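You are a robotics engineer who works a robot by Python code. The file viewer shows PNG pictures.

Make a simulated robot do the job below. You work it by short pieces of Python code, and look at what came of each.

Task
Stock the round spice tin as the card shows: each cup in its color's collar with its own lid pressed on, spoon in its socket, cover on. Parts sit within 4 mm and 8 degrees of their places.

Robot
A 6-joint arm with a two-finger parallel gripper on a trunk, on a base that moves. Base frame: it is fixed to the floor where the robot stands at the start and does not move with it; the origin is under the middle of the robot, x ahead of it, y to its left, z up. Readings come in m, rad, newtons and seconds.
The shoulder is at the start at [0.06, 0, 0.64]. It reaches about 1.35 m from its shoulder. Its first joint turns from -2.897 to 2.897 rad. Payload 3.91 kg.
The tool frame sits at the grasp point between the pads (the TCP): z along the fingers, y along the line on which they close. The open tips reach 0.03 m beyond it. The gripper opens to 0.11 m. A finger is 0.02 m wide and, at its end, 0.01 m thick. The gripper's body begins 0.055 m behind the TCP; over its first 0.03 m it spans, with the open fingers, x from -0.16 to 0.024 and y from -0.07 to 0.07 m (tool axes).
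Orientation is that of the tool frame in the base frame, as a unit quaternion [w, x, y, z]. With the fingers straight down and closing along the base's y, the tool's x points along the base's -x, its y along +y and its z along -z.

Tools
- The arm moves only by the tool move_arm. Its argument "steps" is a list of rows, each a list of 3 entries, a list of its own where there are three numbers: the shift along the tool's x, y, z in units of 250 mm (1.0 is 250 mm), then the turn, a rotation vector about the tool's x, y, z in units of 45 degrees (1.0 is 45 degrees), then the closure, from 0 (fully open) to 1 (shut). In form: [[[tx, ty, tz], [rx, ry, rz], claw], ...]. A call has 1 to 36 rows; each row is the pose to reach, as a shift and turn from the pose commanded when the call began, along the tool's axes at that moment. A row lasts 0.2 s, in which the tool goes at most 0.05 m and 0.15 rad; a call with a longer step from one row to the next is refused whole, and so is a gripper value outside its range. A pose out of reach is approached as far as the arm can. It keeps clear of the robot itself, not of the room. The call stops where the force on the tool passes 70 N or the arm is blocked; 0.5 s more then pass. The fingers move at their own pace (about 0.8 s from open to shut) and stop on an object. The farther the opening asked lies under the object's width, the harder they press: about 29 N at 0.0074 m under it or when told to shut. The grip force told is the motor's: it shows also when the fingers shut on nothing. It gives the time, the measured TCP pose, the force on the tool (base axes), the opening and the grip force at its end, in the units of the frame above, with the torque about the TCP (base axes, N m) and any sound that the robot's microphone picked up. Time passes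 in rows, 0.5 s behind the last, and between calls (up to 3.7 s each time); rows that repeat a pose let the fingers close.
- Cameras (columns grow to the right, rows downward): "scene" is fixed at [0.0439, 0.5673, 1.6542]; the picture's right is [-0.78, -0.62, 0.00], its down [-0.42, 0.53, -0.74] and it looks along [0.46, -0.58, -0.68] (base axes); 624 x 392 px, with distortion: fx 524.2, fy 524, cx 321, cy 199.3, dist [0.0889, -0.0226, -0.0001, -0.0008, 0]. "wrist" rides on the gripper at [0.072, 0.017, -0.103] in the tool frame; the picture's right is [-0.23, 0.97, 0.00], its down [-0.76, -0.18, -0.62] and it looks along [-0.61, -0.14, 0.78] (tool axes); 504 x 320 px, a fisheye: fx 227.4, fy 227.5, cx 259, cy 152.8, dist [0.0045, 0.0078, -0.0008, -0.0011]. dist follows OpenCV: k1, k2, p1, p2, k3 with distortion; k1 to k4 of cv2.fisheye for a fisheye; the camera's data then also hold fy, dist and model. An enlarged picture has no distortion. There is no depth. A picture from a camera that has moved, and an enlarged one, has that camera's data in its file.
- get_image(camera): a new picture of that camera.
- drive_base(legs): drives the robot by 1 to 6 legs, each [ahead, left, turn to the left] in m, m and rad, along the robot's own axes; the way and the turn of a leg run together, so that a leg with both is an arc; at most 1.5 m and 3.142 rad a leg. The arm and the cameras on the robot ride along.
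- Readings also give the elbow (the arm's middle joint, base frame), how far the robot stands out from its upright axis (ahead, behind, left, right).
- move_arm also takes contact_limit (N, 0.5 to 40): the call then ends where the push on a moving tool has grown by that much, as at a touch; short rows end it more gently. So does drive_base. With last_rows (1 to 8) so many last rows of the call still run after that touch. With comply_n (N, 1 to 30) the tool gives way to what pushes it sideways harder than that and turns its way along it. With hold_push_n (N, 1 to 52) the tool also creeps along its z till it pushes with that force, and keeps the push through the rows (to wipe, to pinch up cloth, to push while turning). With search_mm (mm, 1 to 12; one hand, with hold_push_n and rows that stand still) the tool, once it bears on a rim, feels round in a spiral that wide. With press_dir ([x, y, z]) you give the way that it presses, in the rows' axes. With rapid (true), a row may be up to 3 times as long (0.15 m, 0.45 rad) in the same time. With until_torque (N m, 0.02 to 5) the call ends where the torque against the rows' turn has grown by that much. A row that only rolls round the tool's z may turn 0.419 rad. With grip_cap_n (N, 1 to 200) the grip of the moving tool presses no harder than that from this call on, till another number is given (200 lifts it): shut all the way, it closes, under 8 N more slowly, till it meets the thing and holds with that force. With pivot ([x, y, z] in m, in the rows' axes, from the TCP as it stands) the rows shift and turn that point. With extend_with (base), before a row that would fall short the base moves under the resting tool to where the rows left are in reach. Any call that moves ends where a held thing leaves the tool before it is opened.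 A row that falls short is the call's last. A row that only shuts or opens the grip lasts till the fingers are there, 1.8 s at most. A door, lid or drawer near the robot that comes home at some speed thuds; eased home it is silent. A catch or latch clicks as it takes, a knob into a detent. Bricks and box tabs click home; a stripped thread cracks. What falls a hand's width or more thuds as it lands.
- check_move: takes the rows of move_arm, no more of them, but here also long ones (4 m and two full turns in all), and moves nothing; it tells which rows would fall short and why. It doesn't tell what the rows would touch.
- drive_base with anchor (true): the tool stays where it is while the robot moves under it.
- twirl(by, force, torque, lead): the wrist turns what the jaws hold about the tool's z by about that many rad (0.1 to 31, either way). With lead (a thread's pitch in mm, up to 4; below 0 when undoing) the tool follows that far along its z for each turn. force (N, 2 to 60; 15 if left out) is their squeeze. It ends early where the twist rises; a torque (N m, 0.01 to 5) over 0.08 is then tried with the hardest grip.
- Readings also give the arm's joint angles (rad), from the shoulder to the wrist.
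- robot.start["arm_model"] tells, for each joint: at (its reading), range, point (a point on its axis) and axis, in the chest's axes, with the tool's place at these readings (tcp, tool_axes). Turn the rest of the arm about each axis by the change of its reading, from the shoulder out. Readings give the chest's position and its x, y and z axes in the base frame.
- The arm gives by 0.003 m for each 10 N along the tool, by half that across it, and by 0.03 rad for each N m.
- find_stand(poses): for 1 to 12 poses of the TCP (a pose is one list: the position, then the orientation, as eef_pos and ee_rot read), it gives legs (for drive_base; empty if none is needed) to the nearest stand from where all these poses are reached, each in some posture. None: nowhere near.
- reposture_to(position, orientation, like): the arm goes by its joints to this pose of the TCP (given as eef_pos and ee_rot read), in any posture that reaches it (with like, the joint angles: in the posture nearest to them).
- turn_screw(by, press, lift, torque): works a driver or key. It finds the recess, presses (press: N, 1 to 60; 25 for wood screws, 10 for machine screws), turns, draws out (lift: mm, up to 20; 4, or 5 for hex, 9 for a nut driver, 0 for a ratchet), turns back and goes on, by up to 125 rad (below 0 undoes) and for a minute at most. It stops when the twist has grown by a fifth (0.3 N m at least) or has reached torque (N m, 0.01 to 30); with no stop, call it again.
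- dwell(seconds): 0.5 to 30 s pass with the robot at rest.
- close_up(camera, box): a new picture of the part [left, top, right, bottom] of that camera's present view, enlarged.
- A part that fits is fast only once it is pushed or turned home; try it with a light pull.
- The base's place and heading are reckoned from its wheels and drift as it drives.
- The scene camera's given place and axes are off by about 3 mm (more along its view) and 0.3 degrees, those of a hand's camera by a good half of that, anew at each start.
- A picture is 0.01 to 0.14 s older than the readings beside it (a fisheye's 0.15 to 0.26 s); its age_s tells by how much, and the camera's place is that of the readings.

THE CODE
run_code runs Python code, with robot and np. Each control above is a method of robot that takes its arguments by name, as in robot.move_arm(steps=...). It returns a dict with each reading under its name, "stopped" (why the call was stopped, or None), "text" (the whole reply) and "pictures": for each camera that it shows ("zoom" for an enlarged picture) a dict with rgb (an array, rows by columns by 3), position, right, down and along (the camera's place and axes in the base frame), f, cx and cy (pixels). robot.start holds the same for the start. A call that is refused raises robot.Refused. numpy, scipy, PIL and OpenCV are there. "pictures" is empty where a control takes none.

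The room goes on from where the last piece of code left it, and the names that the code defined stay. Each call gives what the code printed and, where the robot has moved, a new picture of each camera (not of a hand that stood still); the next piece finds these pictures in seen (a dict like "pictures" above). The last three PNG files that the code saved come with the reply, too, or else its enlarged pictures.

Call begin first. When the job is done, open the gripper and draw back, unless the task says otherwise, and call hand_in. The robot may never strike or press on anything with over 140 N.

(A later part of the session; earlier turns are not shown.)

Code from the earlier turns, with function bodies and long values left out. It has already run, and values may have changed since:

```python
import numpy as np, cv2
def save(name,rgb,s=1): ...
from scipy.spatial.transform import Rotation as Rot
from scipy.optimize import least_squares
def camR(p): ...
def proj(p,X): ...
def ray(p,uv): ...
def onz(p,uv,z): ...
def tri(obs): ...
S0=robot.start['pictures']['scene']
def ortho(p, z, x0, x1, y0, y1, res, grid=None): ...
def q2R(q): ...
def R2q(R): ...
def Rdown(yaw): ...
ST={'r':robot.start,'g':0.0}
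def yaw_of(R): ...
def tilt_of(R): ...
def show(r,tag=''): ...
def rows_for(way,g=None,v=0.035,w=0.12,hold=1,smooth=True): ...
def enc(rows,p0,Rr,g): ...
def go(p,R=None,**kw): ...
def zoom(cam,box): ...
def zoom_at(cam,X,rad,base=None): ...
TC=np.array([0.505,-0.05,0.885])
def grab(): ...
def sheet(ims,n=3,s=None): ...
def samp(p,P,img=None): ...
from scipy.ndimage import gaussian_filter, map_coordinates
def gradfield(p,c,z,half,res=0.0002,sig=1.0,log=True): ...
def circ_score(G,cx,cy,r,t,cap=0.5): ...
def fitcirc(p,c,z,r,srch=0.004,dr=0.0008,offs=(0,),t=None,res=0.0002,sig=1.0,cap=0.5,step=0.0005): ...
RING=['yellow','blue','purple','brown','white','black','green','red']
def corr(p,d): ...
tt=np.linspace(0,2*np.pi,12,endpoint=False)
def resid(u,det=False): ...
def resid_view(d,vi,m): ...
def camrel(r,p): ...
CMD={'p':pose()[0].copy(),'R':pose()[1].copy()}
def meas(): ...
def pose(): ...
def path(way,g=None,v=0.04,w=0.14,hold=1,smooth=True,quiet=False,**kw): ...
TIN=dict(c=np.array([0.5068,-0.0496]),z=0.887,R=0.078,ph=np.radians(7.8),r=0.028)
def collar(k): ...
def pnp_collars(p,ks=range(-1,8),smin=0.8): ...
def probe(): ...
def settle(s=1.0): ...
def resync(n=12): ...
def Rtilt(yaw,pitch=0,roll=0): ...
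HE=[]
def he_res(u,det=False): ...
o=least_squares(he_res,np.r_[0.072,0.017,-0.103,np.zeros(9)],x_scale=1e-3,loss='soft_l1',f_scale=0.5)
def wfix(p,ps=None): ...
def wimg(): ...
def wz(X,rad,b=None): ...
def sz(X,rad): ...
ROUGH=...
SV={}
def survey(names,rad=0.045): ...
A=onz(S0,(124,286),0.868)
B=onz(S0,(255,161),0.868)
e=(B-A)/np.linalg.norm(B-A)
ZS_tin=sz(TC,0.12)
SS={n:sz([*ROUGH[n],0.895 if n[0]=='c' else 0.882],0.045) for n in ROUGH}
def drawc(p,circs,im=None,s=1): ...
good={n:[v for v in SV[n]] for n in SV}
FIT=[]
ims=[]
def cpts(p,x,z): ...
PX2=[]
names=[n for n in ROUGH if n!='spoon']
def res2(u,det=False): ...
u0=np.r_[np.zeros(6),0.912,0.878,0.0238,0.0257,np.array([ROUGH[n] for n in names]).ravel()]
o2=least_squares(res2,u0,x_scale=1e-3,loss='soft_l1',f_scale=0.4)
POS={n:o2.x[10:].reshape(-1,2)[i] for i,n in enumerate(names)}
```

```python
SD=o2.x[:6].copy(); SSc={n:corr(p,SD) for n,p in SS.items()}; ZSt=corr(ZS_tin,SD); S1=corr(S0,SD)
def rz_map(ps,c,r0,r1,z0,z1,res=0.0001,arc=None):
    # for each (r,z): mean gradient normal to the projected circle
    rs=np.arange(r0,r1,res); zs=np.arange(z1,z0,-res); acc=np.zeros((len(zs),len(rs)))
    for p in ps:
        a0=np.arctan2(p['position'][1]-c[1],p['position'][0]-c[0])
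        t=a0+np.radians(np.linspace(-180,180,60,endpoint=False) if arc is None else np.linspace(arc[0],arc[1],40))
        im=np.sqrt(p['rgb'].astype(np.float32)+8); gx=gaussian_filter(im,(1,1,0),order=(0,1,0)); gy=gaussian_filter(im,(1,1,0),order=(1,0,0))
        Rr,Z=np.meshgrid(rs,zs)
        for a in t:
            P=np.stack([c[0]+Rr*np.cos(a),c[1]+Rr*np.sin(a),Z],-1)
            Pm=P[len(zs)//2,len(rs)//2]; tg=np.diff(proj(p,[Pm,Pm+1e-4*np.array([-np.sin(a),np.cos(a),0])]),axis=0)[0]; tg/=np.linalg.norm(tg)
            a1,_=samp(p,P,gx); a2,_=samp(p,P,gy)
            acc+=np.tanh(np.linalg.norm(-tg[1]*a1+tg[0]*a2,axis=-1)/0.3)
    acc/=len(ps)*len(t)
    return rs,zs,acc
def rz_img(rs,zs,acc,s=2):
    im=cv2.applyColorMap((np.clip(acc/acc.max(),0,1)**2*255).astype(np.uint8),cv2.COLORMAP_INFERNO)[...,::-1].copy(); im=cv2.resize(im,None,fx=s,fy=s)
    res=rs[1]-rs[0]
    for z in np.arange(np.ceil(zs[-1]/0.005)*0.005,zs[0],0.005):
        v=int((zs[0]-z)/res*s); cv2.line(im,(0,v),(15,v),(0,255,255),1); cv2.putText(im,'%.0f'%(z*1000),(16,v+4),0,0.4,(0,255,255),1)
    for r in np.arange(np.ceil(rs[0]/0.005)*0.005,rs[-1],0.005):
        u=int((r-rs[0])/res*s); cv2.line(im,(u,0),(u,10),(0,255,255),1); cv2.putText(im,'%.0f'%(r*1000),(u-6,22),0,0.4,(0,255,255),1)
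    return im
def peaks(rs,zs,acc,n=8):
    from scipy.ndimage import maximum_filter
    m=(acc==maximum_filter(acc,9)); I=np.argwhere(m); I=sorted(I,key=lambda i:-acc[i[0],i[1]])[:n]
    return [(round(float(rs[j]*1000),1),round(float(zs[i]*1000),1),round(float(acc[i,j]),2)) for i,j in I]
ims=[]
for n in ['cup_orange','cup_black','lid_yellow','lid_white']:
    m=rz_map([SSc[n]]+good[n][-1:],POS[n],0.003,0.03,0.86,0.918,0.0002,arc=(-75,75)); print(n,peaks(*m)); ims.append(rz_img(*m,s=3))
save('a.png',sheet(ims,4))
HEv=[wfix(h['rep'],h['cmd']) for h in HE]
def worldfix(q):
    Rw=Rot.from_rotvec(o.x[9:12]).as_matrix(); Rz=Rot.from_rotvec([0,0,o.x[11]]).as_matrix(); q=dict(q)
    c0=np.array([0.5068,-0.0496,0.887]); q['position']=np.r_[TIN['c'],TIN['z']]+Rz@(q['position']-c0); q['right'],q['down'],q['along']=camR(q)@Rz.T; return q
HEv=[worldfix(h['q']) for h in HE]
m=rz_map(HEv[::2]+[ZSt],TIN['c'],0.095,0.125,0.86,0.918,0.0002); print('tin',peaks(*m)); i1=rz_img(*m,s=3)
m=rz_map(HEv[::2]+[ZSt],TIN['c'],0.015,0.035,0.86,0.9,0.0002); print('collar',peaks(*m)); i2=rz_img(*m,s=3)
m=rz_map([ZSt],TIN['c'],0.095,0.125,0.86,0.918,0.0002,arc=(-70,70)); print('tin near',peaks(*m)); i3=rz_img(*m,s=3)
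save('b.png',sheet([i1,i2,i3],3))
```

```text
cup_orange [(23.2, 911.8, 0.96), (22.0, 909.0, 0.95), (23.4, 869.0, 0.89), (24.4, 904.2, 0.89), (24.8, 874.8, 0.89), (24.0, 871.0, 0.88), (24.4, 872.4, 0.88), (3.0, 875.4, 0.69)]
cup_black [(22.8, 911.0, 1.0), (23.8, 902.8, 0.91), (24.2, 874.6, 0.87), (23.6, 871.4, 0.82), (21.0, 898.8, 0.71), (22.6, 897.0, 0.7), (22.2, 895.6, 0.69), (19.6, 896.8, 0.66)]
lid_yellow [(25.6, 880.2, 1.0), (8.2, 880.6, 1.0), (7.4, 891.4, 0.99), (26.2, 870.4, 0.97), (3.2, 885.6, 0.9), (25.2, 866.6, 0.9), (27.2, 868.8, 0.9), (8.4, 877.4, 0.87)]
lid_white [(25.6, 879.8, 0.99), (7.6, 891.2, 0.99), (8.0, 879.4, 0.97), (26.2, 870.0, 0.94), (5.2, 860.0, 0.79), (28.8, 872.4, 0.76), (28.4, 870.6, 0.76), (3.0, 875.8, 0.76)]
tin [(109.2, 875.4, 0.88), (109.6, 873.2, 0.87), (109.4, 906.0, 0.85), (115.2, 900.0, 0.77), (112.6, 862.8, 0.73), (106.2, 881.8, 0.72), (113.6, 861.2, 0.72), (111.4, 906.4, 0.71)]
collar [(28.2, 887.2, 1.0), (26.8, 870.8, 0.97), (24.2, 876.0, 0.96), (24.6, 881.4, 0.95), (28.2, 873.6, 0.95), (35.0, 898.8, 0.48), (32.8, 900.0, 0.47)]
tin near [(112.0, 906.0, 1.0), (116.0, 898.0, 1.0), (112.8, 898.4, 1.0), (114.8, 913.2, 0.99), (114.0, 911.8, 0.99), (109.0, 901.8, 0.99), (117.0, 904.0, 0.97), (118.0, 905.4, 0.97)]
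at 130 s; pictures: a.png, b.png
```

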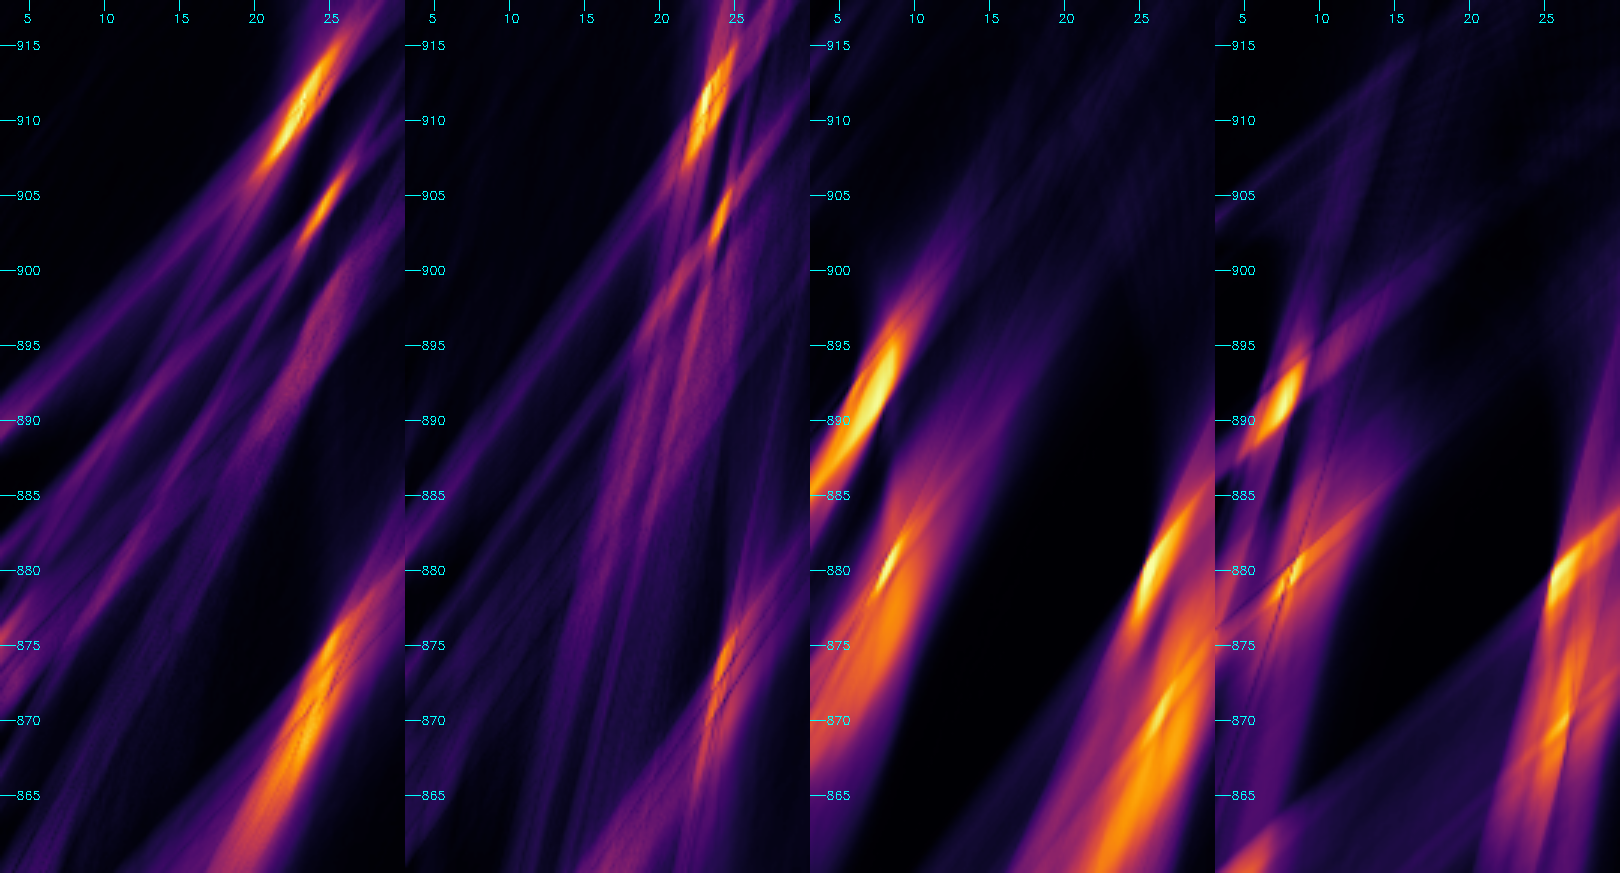

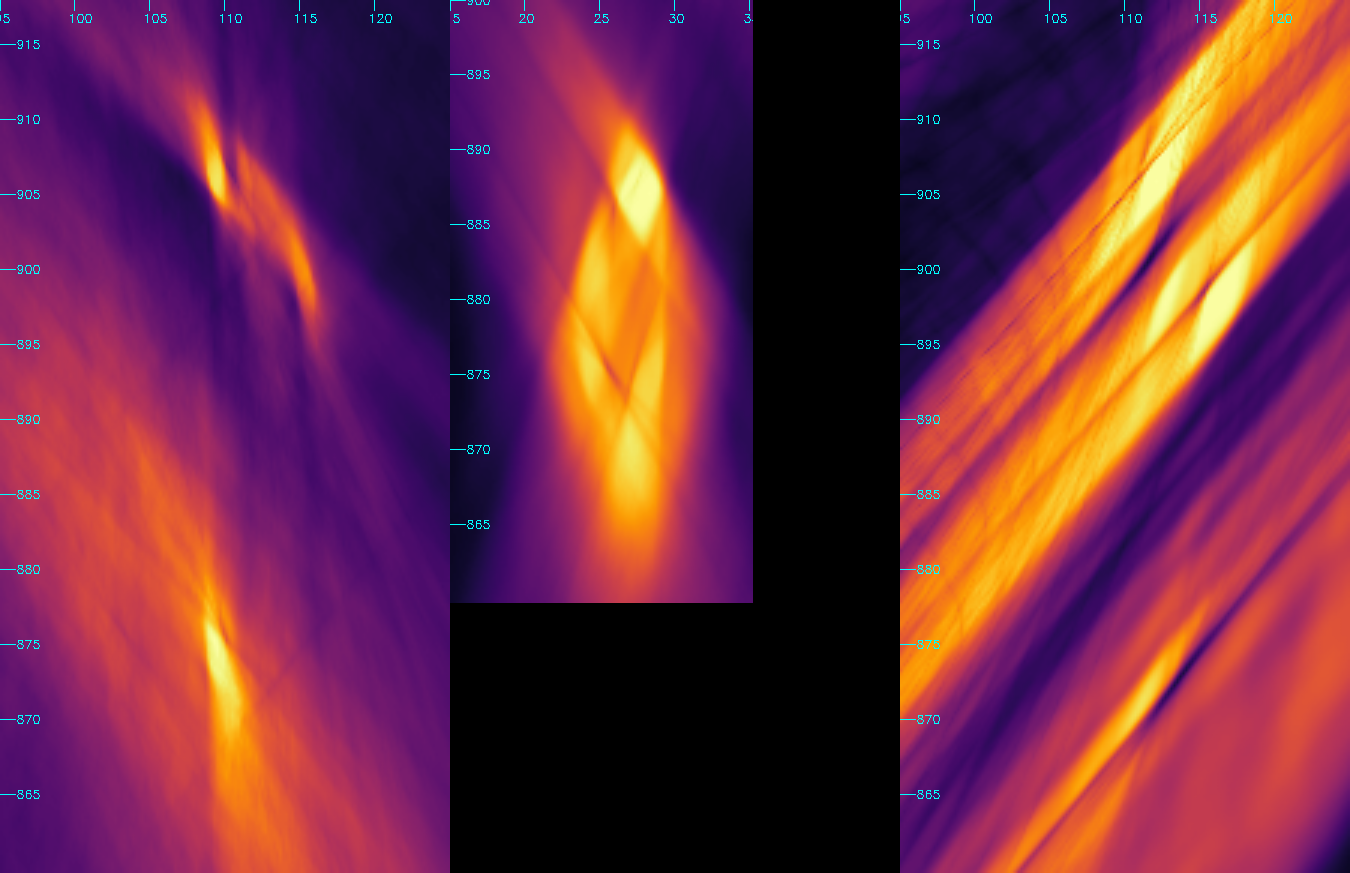

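```python
def grip(width=None,g=None,cap=None,n=1,quiet=False):
    g=float(np.clip(1-width/0.11,0,1)) if g is None else g
    kw={} if cap is None else dict(grip_cap_n=cap)
    r=robot.move_arm(steps=[[[0,0,0],[0,0,0],g]]*n,**kw); ST['r']=r; ST['g']=g
    if not quiet: show(r,'grip')
    return r
def F(s=0.6):
    r=settle(s); return np.array(r['force'])
go([0.55,0.19,1.03],0,g=1-0.02/0.11,quiet=True); go([0.55,0.19,0.906],0); f0=F(); print(f0,ST['r']['grip_width'])
for zt in np.arange(0.904,0.8955,-0.001):
    go([0.55,0.19,zt],quiet=True); f=F()-f0; print(round(zt,4),f,ST['r']['eef_pos'])
    if f[2]>4: break
save('a.png',sz([0.55,0.19,0.885],0.04)['rgb'],2)
go([0.55,0.19,1.0])
```

```text
t136.7 p [0.5511 0.1881 0.907 ] yaw-0.00 tilt [0. 0.] F [0.0, 0.0, 0.5] T [0.0, 0.0, -0.01] w 0.0205 gf 0.1  
   meas-cmd mm [ 1.1 -1.9  1. ] mrad [0. 0. 0.]
[-0.1 -0.2  0. ] 0.0205
0.904 [1.2 0.  0.2] [0.551, 0.1892, 0.9049]
0.903 [ 0.2  0.1 -0.7] [0.5497, 0.1897, 0.9044]
0.902 [ 0.3 -0.1  0.4] [0.55, 0.1895, 0.9011]
0.901 [0.4 0.5 0.3] [0.5499, 0.1889, 0.9008]
0.9 [-0.3  1.1  1.2] [0.5502, 0.1904, 0.8996]
0.899 [-0.7 -0.1  3.1] [0.5502, 0.1903, 0.8996]
0.898 [-0.7  1.   5.1] [0.5502, 0.1903, 0.8996]
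 t146.8 p [0.5506 0.1902 0.9995] yaw-0.00 tilt [0. 0.] F [-0.7, 0.3, 0.2] T [0.0, -0.01, 0.02] w 0.0205 gf 0.1  
   meas-cmd mm [ 0.6  0.2 -0.5] mrad [0. 0. 0.]
at 147 s; pictures: scene, wrist, a.png
```

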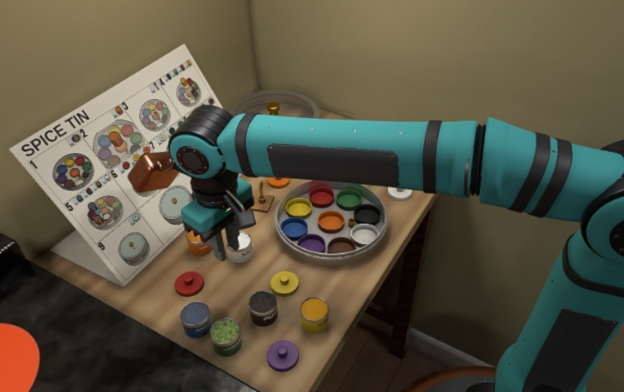

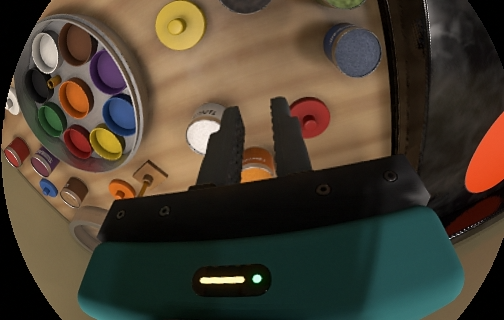

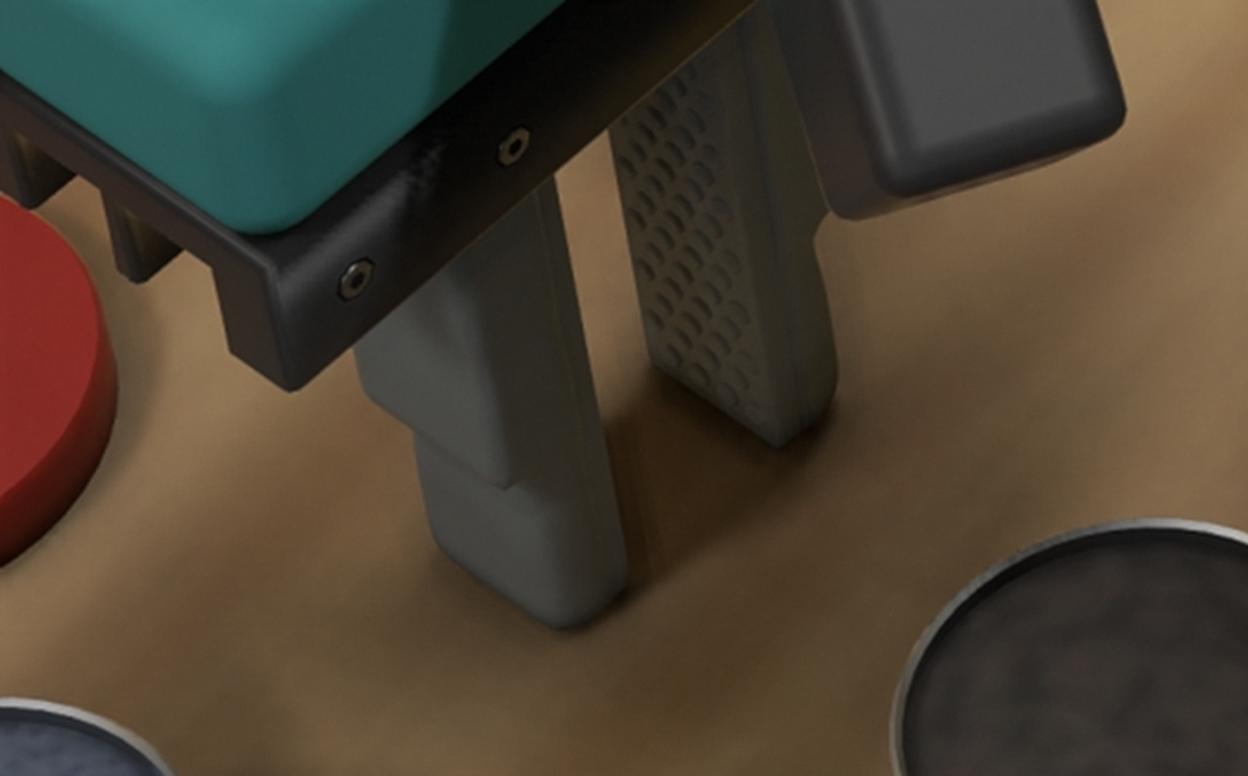

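```python
ZT=0.8703; CUPH=0.0407; ZFLOOR=0.8740
STATE={'cups':{}, 'lids':{}, 'held':None}   # cups: name->(x,y,ztop) in the tin
def occluders():
    cy=[]
    for n,c in STATE['cups'].items(): cy.append((c[0],c[1],0.0243,0.88,c[2]-0.0006,n))
    for n,c in STATE['lids'].items():
        cy.append((c[0],c[1],0.0266,c[2]-0.010,c[2]-0.0008,'lid'+n)); cy.append((c[0],c[1],0.0088,c[2],c[2]+0.0135,'knob'+n))
    return cy
def visible(p,P,skip=(),held=True,tin=True,w=None):
    C=p['position']; D=P-C; vis=np.ones(len(P),bool)
    cyl=[c for c in occluders() if c[5] not in skip]
    tp,tR=p['tcp']
    if held and STATE['held']:
        for (hx,hy,hz0,hz1,hr) in STATE['held']:
            c=tp+tR@np.array([hx,hy,(hz0+hz1)/2]); cyl.append((c[0],c[1],hr,tp[2]-hz1,tp[2]-hz0,'held'))
    s=np.linspace(0.02,0.997,400)[None,:,None]; Q=C+D[:,None,:]*s
    for x,y,r,z0,z1,_ in cyl:
        vis&=~(((Q[...,0]-x)**2+(Q[...,1]-y)**2<r*r)&(Q[...,2]>z0)&(Q[...,2]<z1)).any(1)
    if tin:
        rr=np.hypot(Q[...,0]-TIN['c'][0],Q[...,1]-TIN['c'][1]); vis&=~((rr>0.1085)&(rr<0.116)&(Q[...,2]<0.9052)&(Q[...,2]>0.87)).any(1)
    T=(Q-tp)@tR; w=(ST['r']['grip_width'] if w is None else w)/2; ay=np.abs(T[...,1])
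    vis&=~((np.abs(T[...,0])<0.0115)&(ay>w-0.001)&(ay<w+np.where(T[...,2]>0.014,0.012,0.021))&(T[...,2]<0.031)&(T[...,2]>-0.06)).any(1)
    vis&=~((np.abs(T[...,0])<0.026)&(ay<0.075)&(T[...,2]<-0.053)&(T[...,2]>-0.1)).any(1)
    uv=proj(p,P); H,W=p['rgb'].shape[:2]; vis&=(uv[:,0]>4)&(uv[:,0]<W-5)&(uv[:,1]>4)&(uv[:,1]<H-5)
    return vis
T120=np.linspace(0,2*np.pi,120,endpoint=False)
def ring(c,z,r,t=T120): return np.c_[c[0]+r*np.cos(t),c[1]+r*np.sin(t),np.full(len(t),z)]
def fitvis(p,c,z,r,offs,skip=(),held=True,srch=0.002,dr=0.0,cap=0.4,minvis=0.4,tin=True):
    v=visible(p,ring(c,z,r),skip,held,tin)
    if v.mean()<minvis: return None
    x,s=fitcirc(p,c,z,r,srch=srch,dr=dr,offs=offs,t=T120[v],cap=cap)
    return x,s,v
CUPF=(0.0239,(0,-0.0011)); LIDF=(0.0256,(0,)); COLF=(0.0280,(0,-0.0012))
def find(name,rad=0.04,srch=0.003,z=None):
    kind=name[:3]; r,offs=CUPF if kind=='cup' else LIDF; z=(0.911 if kind=='cup' else 0.880) if z is None else z
    p=wz([*POS[name],z],rad); x,s,v=fitvis(p,POS[name],z,r,offs,srch=srch,tin=False,cap=0.4 if kind=='cup' else 0.3)
    print(name,'at',x[:2]*1000,'d',np.round((x[:2]-POS[name])*1000,2),'score %.2f vis %.2f'%(s,v.mean()))
    return x[:2],drawc(p,[(x[0],x[1],z,r)])
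go([0.60,0.17,1.01],-90,g=1-0.066/0.11,quiet=True)
go([*POS['cup_orange'],0.96],-90); settle()
c,im=find('cup_orange'); save('a.png',im,2)
```

```text
t151.8 p [0.6719 0.1591 0.9614] yaw-90.00 tilt [-0.24 -0.24] F [0.6, -0.8, 0.1] T [0.03, 0.02, 0.03] w 0.0653 gf 0.1  
   meas-cmd mm [-0.5 -0.3  1.4] mrad [-4.2  4.2 -0. ]
cup_orange at [672.0563 159.3139] d [-0.35 -0.05] score 0.95 vis 1.00
at 153 s; pictures: scene, wrist, a.png
```

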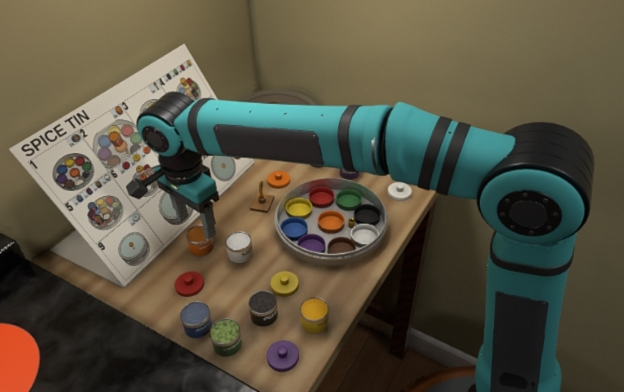

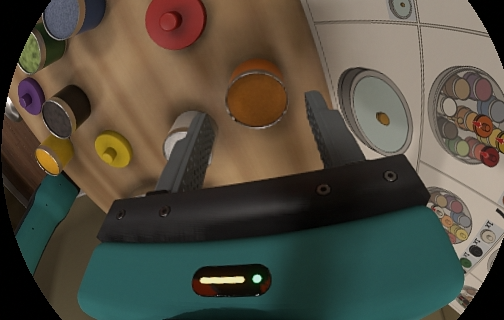

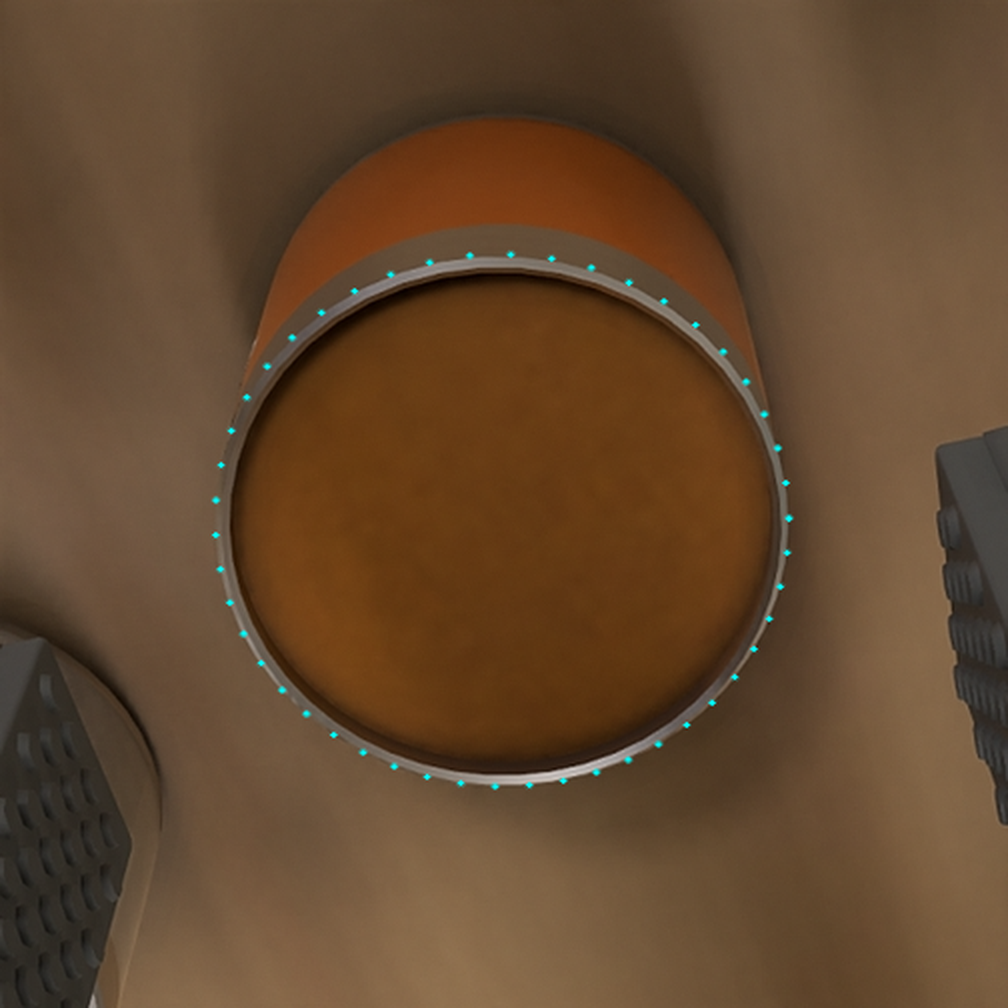

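```python
def inhand(kind,hz,srch=0.002,free=False):
    # top circle of the held thing at tool z=hz; returns its centre in the tool frame
    P,R=pose(); r,offs=CUPF if kind=='cup' else LIDF
    c=P+R@np.array([0,0,hz]); p=wz(c,0.034)
    H=STATE['held']; STATE['held']=None
    v=visible(p,ring(c,c[2],r),held=False,tin=False); STATE['held']=H
    x,s=fitcirc(p,c,c[2],r,srch=srch,dr=0.0003,offs=offs,t=T120[v],cap=0.4 if kind=='cup' else 0.3,res=0.0001,sig=1.5)
    h=R.T@(np.r_[x[:2],c[2]]-P)
    print('in hand',np.round(h*1000,2),'r %.2f score %.2f vis %.2f'%(x[2]*1000,s,v.mean()))
    return h,drawc(p,[(x[0],x[1],c[2],x[2])])
def pick_cup(name,c,depth):
    zt=0.911-depth+0.03
    f0=F(); go([*c,zt],v=0.015,quiet=True); f1=F(); print('down force',f1-f0)
    if abs((f1-f0)[2])>2.5: raise Exception('touch')
    grip(g=1.0,cap=20,n=3); settle(0.5)
    go([*c,zt+0.012],v=0.008,quiet=True); go([*c,0.99],v=0.025,quiet=True); f2=F(1.0); show(ST['r']); print('weight',f2-f0)
    h,im=inhand('cup',0.03-depth)
    STATE['held']=[(h[0],h[1],h[2]-0.0005,h[2]+CUPH+0.0005,0.0248)]; STATE['h']=h
    return im
im=pick_cup('cup_orange',c,0.014); save('a.png',im,2)
save('b.png',sz(pose()[0]-[0,0,0.03],0.05)['rgb'],2)
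```

```text
down force [-0.7  1.2 -2.3]
grip t156.7 p [0.6711 0.1595 0.9268] yaw-90.00 tilt [-0.08 -0.24] F [1.0, -0.7, 1.2] T [0.01, -0.05, -0.04] w 0.0466 gf 19.3  
 t160.4 p [0.6732 0.1605 0.991 ] yaw-90.00 tilt [-0.16 -0.16] F [0.2, -0.5, -1.0] T [0.05, -0.01, 0.0] w 0.0466 gf 19.0  
weight [ 0.  -0.4 -2.2]
in hand [-0.62 -0.02 16.  ] r 23.88 score 0.92 vis 0.77
at 160 s; pictures: scene, wrist, a.png, b.png
```

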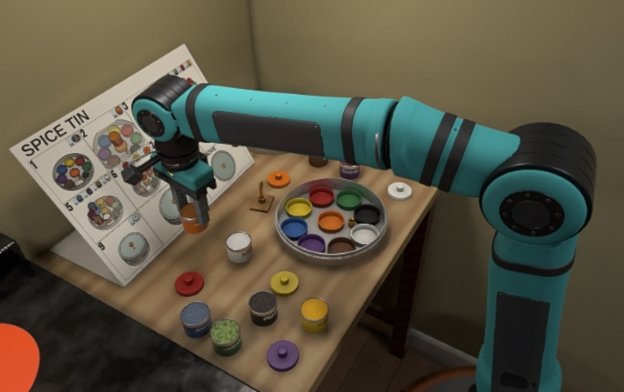

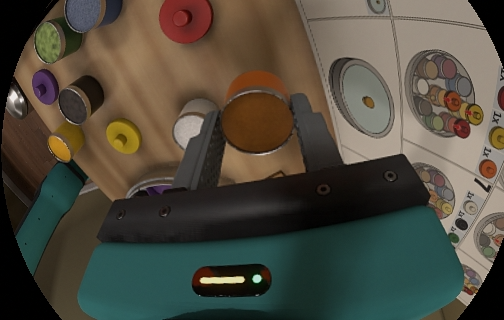

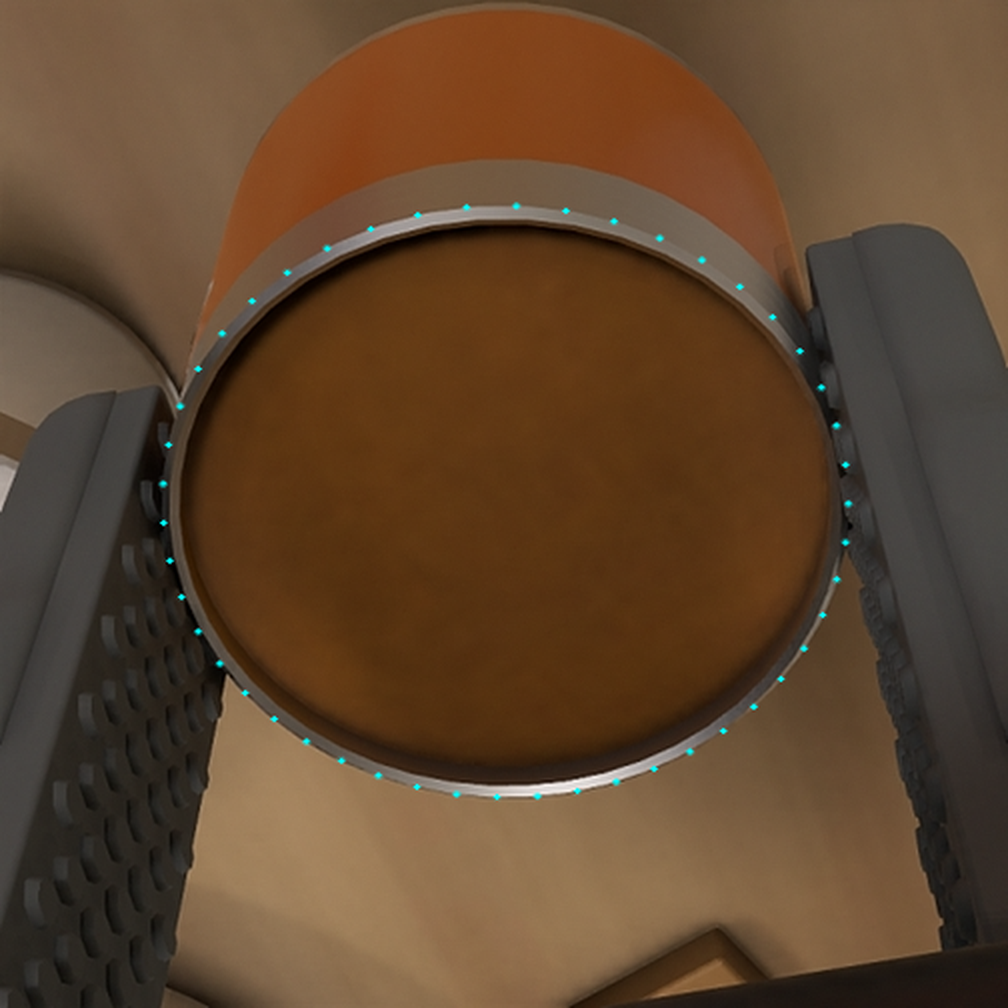

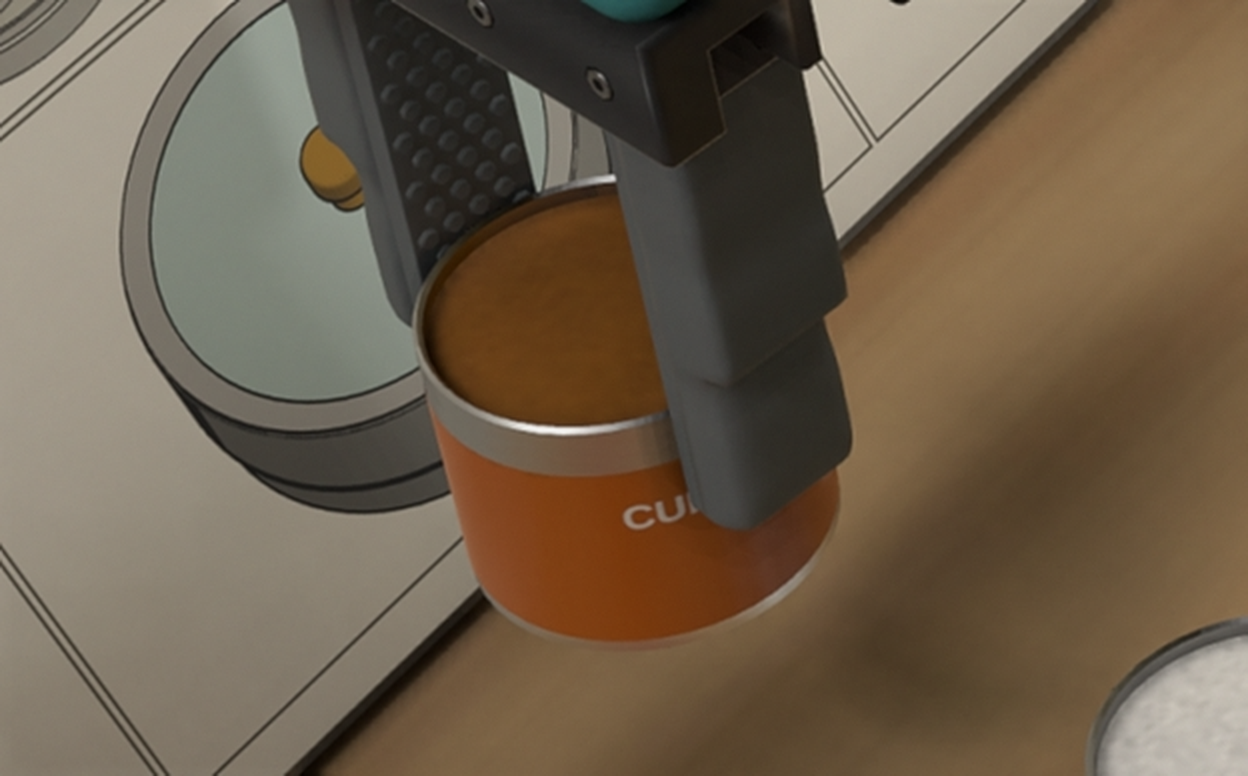

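```python
def feats():
    Fs=[]
    for n in ['orange']+RING:
        if n in STATE['lids']: c=STATE['lids'][n]; Fs.append((n,c[:2],c[2],*LIDF,('lid'+n,n)))
        elif n in STATE['cups']: c=STATE['cups'][n]; Fs.append((n,c[:2],c[2],*CUPF,(n,)))
        else: Fs.append((n,collar(n),TIN['z'],*COLF,()))
    return Fs
def locate(p=None,verbose=True,exclude=()):
    # true tool pose in the tin's frame, from the rims in the wrist picture
    P,R=pose(); b=wimg(); obs=[]; ims=[]
    for n,c,z,r,offs,skip in feats():
        if n in exclude: continue
        if visible(b,ring(c,z,r),skip).mean()<0.4: continue
        p=wz([*c,z],0.036,b); f=fitvis(p,c,z,r,offs,skip,srch=0.002,cap=0.35,minvis=0.35)
        if f is None: continue
        x,s,v=f
        if verbose: print('   ',n,np.round((x[:2]-c)*1000,2),'s%.2f v%.2f'%(s,v.mean()),end=';')
        ims.append(cv2.resize(drawc(p,[(x[0],x[1],z,r)]),None,fx=0.6,fy=0.6,interpolation=cv2.INTER_AREA))
        if s>0.7: obs.append((n,p,c,z,r,proj(p,ring(x,z,r,T120[v][::3]))))
    def f(u):
        Rt=Rot.from_rotvec(u[3:]).as_matrix()@R; out=[]
        for n,p,c,z,r,uv in obs:
            X=onz(wfix(p,(P+u[:3],Rt)),uv,z)[:,:2]; out.append((np.linalg.norm(X-c,axis=1)-r)*1000/0.25/np.sqrt(10))
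        return np.r_[np.concatenate(out),u[:2]/0.002,u[2]/0.0005,u[3:5]/0.003,u[5]/0.004]
    o=least_squares(f,np.zeros(6),x_scale=1e-3,loss='soft_l1',f_scale=1.0)
    if verbose: print('\n    tool offset mm',np.round(o.x[:3]*1000,2),'mrad',np.round(o.x[3:]*1000,1),'n',len(obs))
    return P+o.x[:3],Rot.from_rotvec(o.x[3:]).as_matrix()@R,ims
def hover_cup(name,yaw,zb=0.8925):
    h=STATE['h']; R=Rdown(yaw); c=collar(name); hb=h+[0,0,CUPH]
    tgt=np.r_[c,zb]-R@hb
    go([tgt[0],tgt[1],CMD['p'][2]],R,v=0.03,w=0.12,quiet=True); go(tgt+[0,0,0.02],v=0.02,quiet=True); go(tgt,v=0.012,quiet=True); settle()
    Pt,Rt,ims=locate(); e=(Pt+Rt@hb)[:2]-c; print('cup bottom off by',np.round(e*1000,2))
    return e,ims
e,ims=hover_cup('orange',-90); save('a.png',sheet(ims,4)); save('b.png',sz([*collar('orange'),0.9],0.05)['rgb'],2)
```

```text
orange [-0.23  0.57] s0.96 v0.50;    yellow [-0.43  0.64] s1.00 v1.00;    blue [-0.32  0.55] s1.00 v0.72;    purple [-0.15  0.48] s1.00 v0.69;    brown [-0.02  0.56] s0.86 v1.00;    white [0.21 0.72] s0.91 v0.63;    red [-0.51  0.73] s0.98 v0.42;
    tool offset mm [ 0.29 -0.46  0.42] mrad [-0.6  0.6  0.2] n 7
cup bottom off by [ 0.26 -0.49]
at 166 s; pictures: scene, wrist, a.png, b.png
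```

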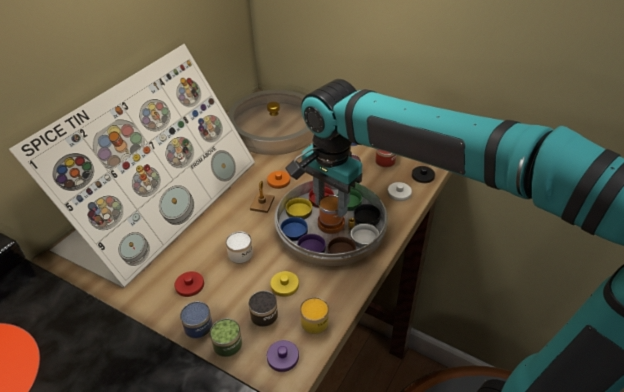

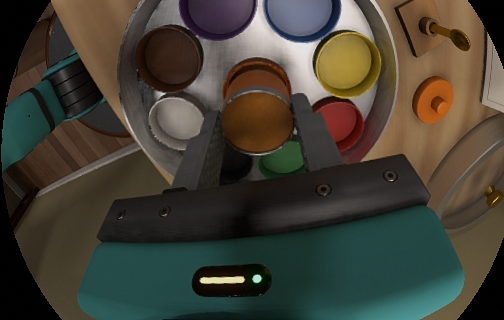

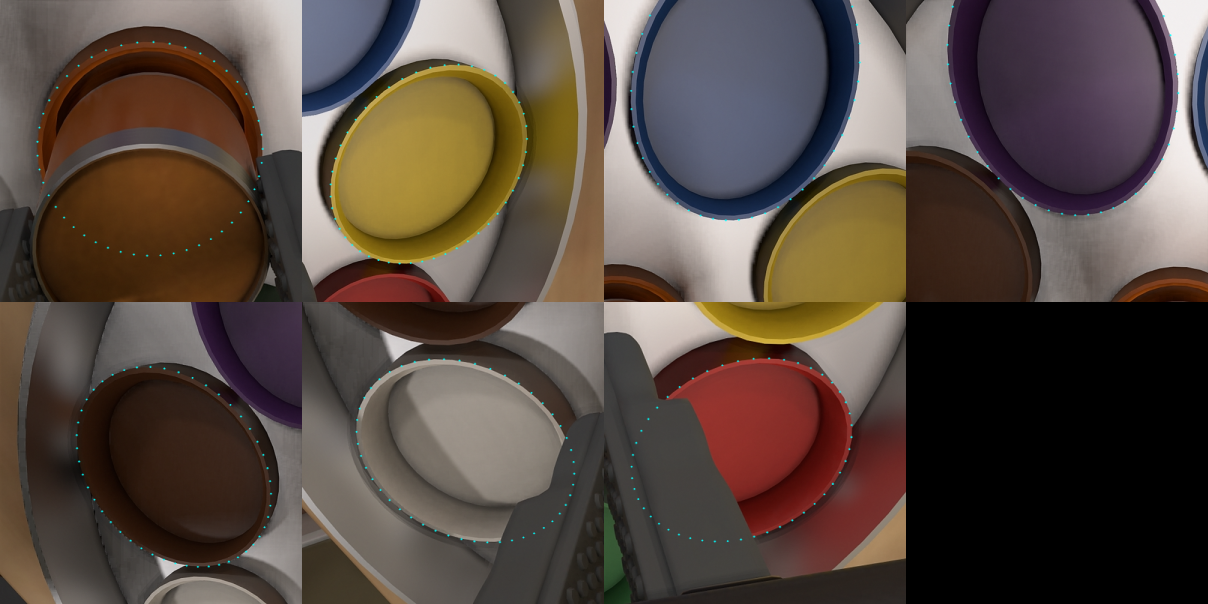

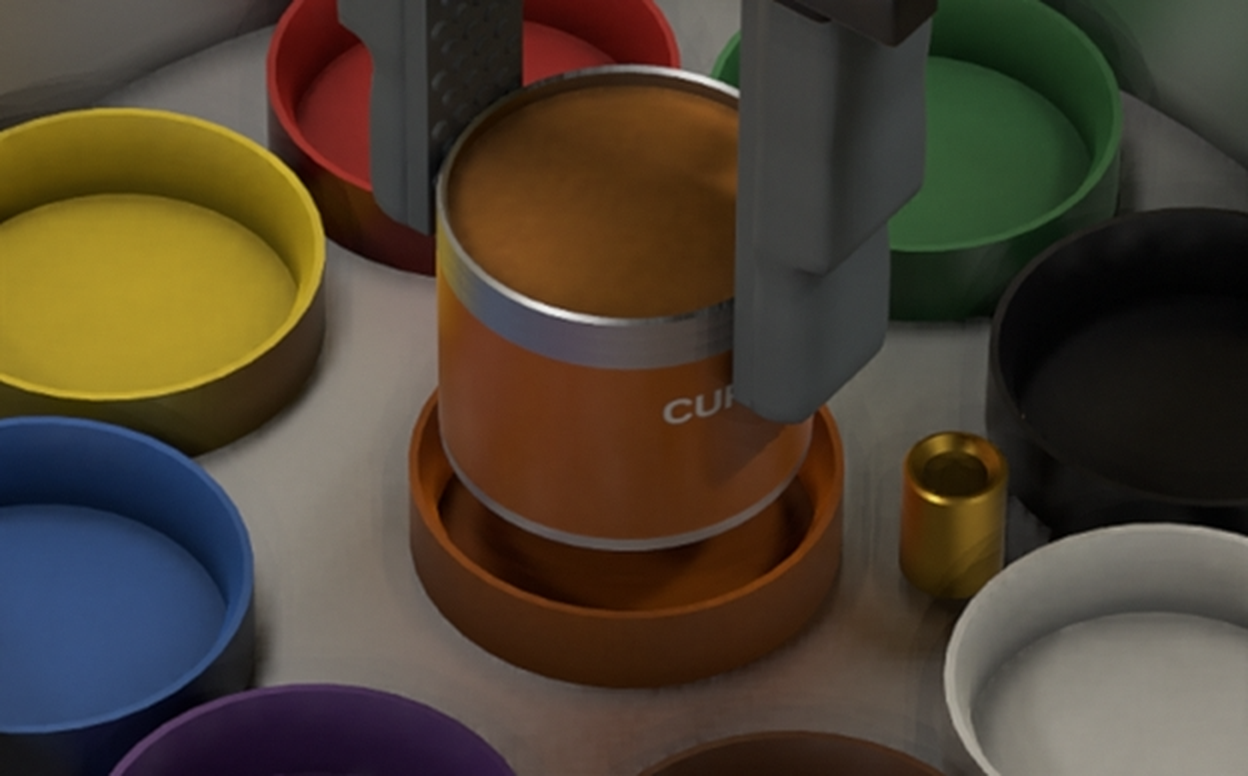

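```python
def lower(xy,zs,fmax,f0=None,lat=6):
    f0=F(1.5) if f0 is None else f0
    for z in zs:
        go([*xy,z],v=0.006,quiet=True); f=F(0.8)-f0; print('   z %.4f'%z,np.round(f,1),ST['r']['eef_pos'])
        if f[2]>fmax or np.hypot(f[0],f[1])>lat: return z,f
    return z,f
hb=STATE['h'][2]+CUPH; xy=CMD['p'][:2]-e
go([*xy,CMD['p'][2]],quiet=True)
zc,f=lower(xy,np.array([0.884,0.879,0.8765,0.875,0.874,0.873,0.872,0.871])+hb,3.0); print('bottom at',zc-hb)
save('b.png',sz([*collar('orange'),0.9],0.05)['rgb'],2)
```

```text
z 0.9407 [-0.4  1.2  0.8] [0.5067, -0.0483, 0.9408]
   z 0.9357 [-0.1  1.   1.5] [0.5071, -0.0488, 0.9361]
   z 0.9332 [-1.2  0.6  0.4] [0.506, -0.0485, 0.9328]
   z 0.9317 [-0.8  1.2 -0.3] [0.5078, -0.0494, 0.9323]
   z 0.9307 [-0.3  0.8  1.4] [0.5074, -0.0488, 0.9319]
   z 0.9297 [-1.7 -0.7  3.1] [0.5069, -0.0491, 0.9307]
bottom at 0.873
at 177 s; pictures: scene, wrist, b.png
```

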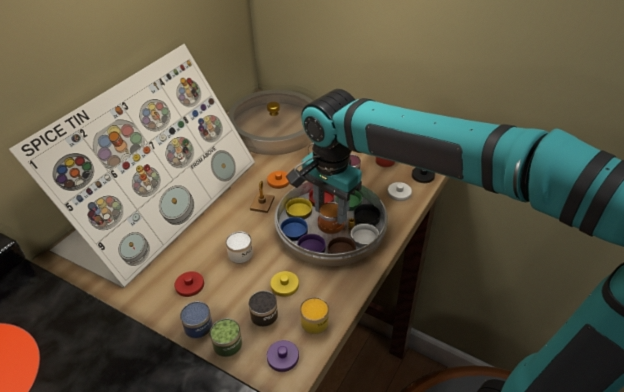

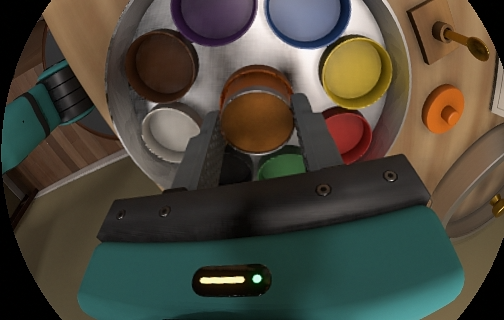

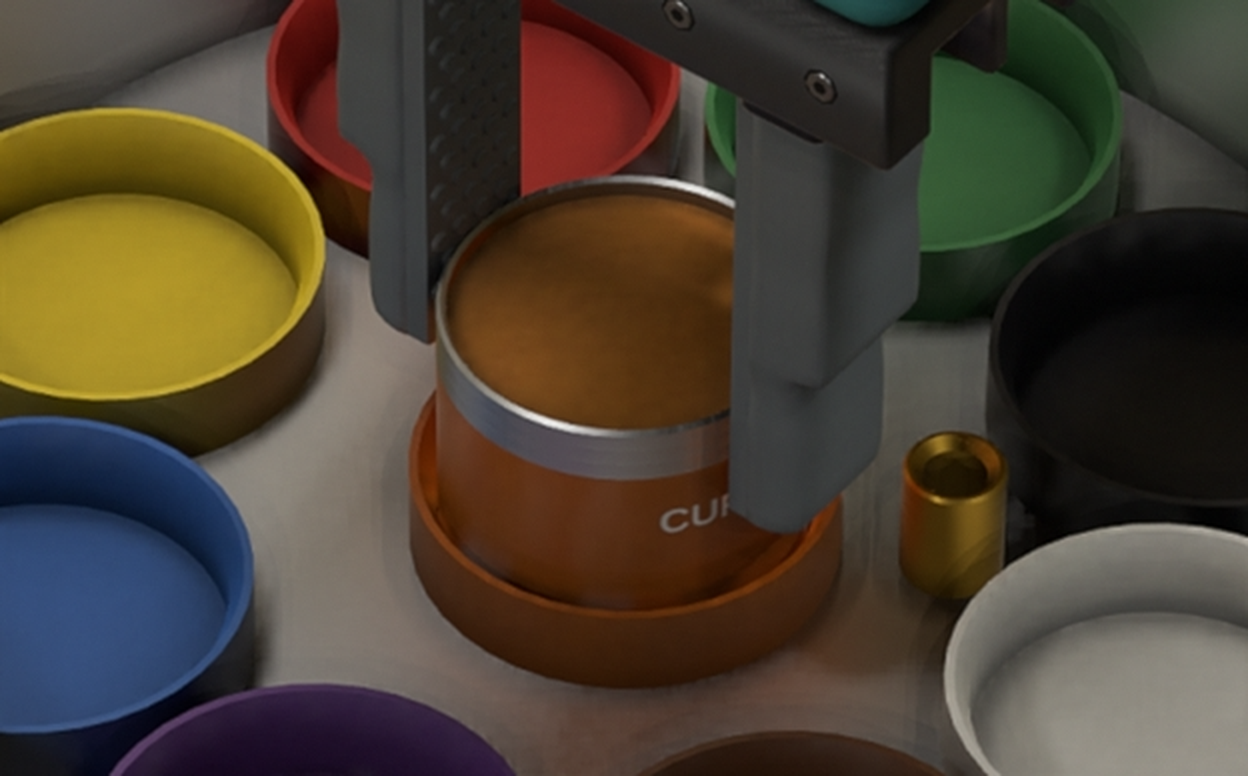

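```python
go([*xy,0.874+hb],quiet=True); grip(0.056,n=3); STATE['held']=None
go([*xy,0.965],v=0.015,quiet=True); settle()
STATE['cups']['orange']=np.r_[collar('orange'),0.9147]
Pt,Rt,ims=locate()
go([0.45,-0.2,1.05],-30,quiet=True); settle()
A=onz(S1,(124,286),ZT); B=onz(S1,(255,161),ZT); ce=(B-A)/np.linalg.norm(B-A)
d=ray(S1,(10,148))[0]; Tl=S1['position']+d*(((A-S1['position'])@ce)/(d@ce)); cu=(Tl-A)/np.linalg.norm(Tl-A); cn=np.cross(ce,cu); print(A,B,Tl,ce,cu,cn)
def oncard(p,uv):
    d=ray(p,uv)[0]; return p['position']+d*(((A-p['position'])@cn)/(d@cn))
def cardrect(p,C,half,res):
    s=np.arange(-half,half,res); U,V=np.meshgrid(s,-s)
    im,ok=samp(p,C+U[...,None]*ce+V[...,None]*cu); return np.clip(im*ok[...,None],0,255).astype(np.uint8)
P3=oncard(S1,(154,113)); print(P3)
save('a.png',cardrect(sz(P3,0.05),P3,0.055,0.0001))
Pc=(A+B)/2+cu*0.15
save('b.png',cardrect(sz(Pc,0.2),Pc,0.22,0.0004))
```

```text
grip t178.9 p [ 0.5066 -0.0496  0.9307] yaw-89.92 tilt [-0.08 -0.08] F [-0.3, -0.3, -0.2] T [0.01, -0.02, 0.01] w 0.0558 gf 0.0  
    orange [ 0.09 -0.45] s0.96 v1.00;    yellow [-0.05 -0.29] s1.00 v1.00;    blue [ 0.09 -0.14] s1.00 v0.71;    purple [ 0.28 -0.33] s1.00 v0.68;    brown [ 0.4  -0.25] s0.88 v1.00;    white [ 0.54 -0.07] s0.93 v0.62;    black [0.16 0.23] s0.89 v0.45;    green [ 0.07 -0.03] s0.96 v0.45;
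    tool offset mm [-0.04  0.45  0.38] mrad [-1.3  1.1  0.8] n 8
[0.7142 0.31   0.8703] [ 0.7804 -0.1089  0.8703] [0.8616 0.3332 1.1326] [ 0.1561 -0.9877 -0.    ] [0.4884 0.0772 0.8692] [-0.8586 -0.1356  0.4944]
[0.8632 0.0697 1.0632]
at 186 s; pictures: scene, wrist, a.png, b.png
```

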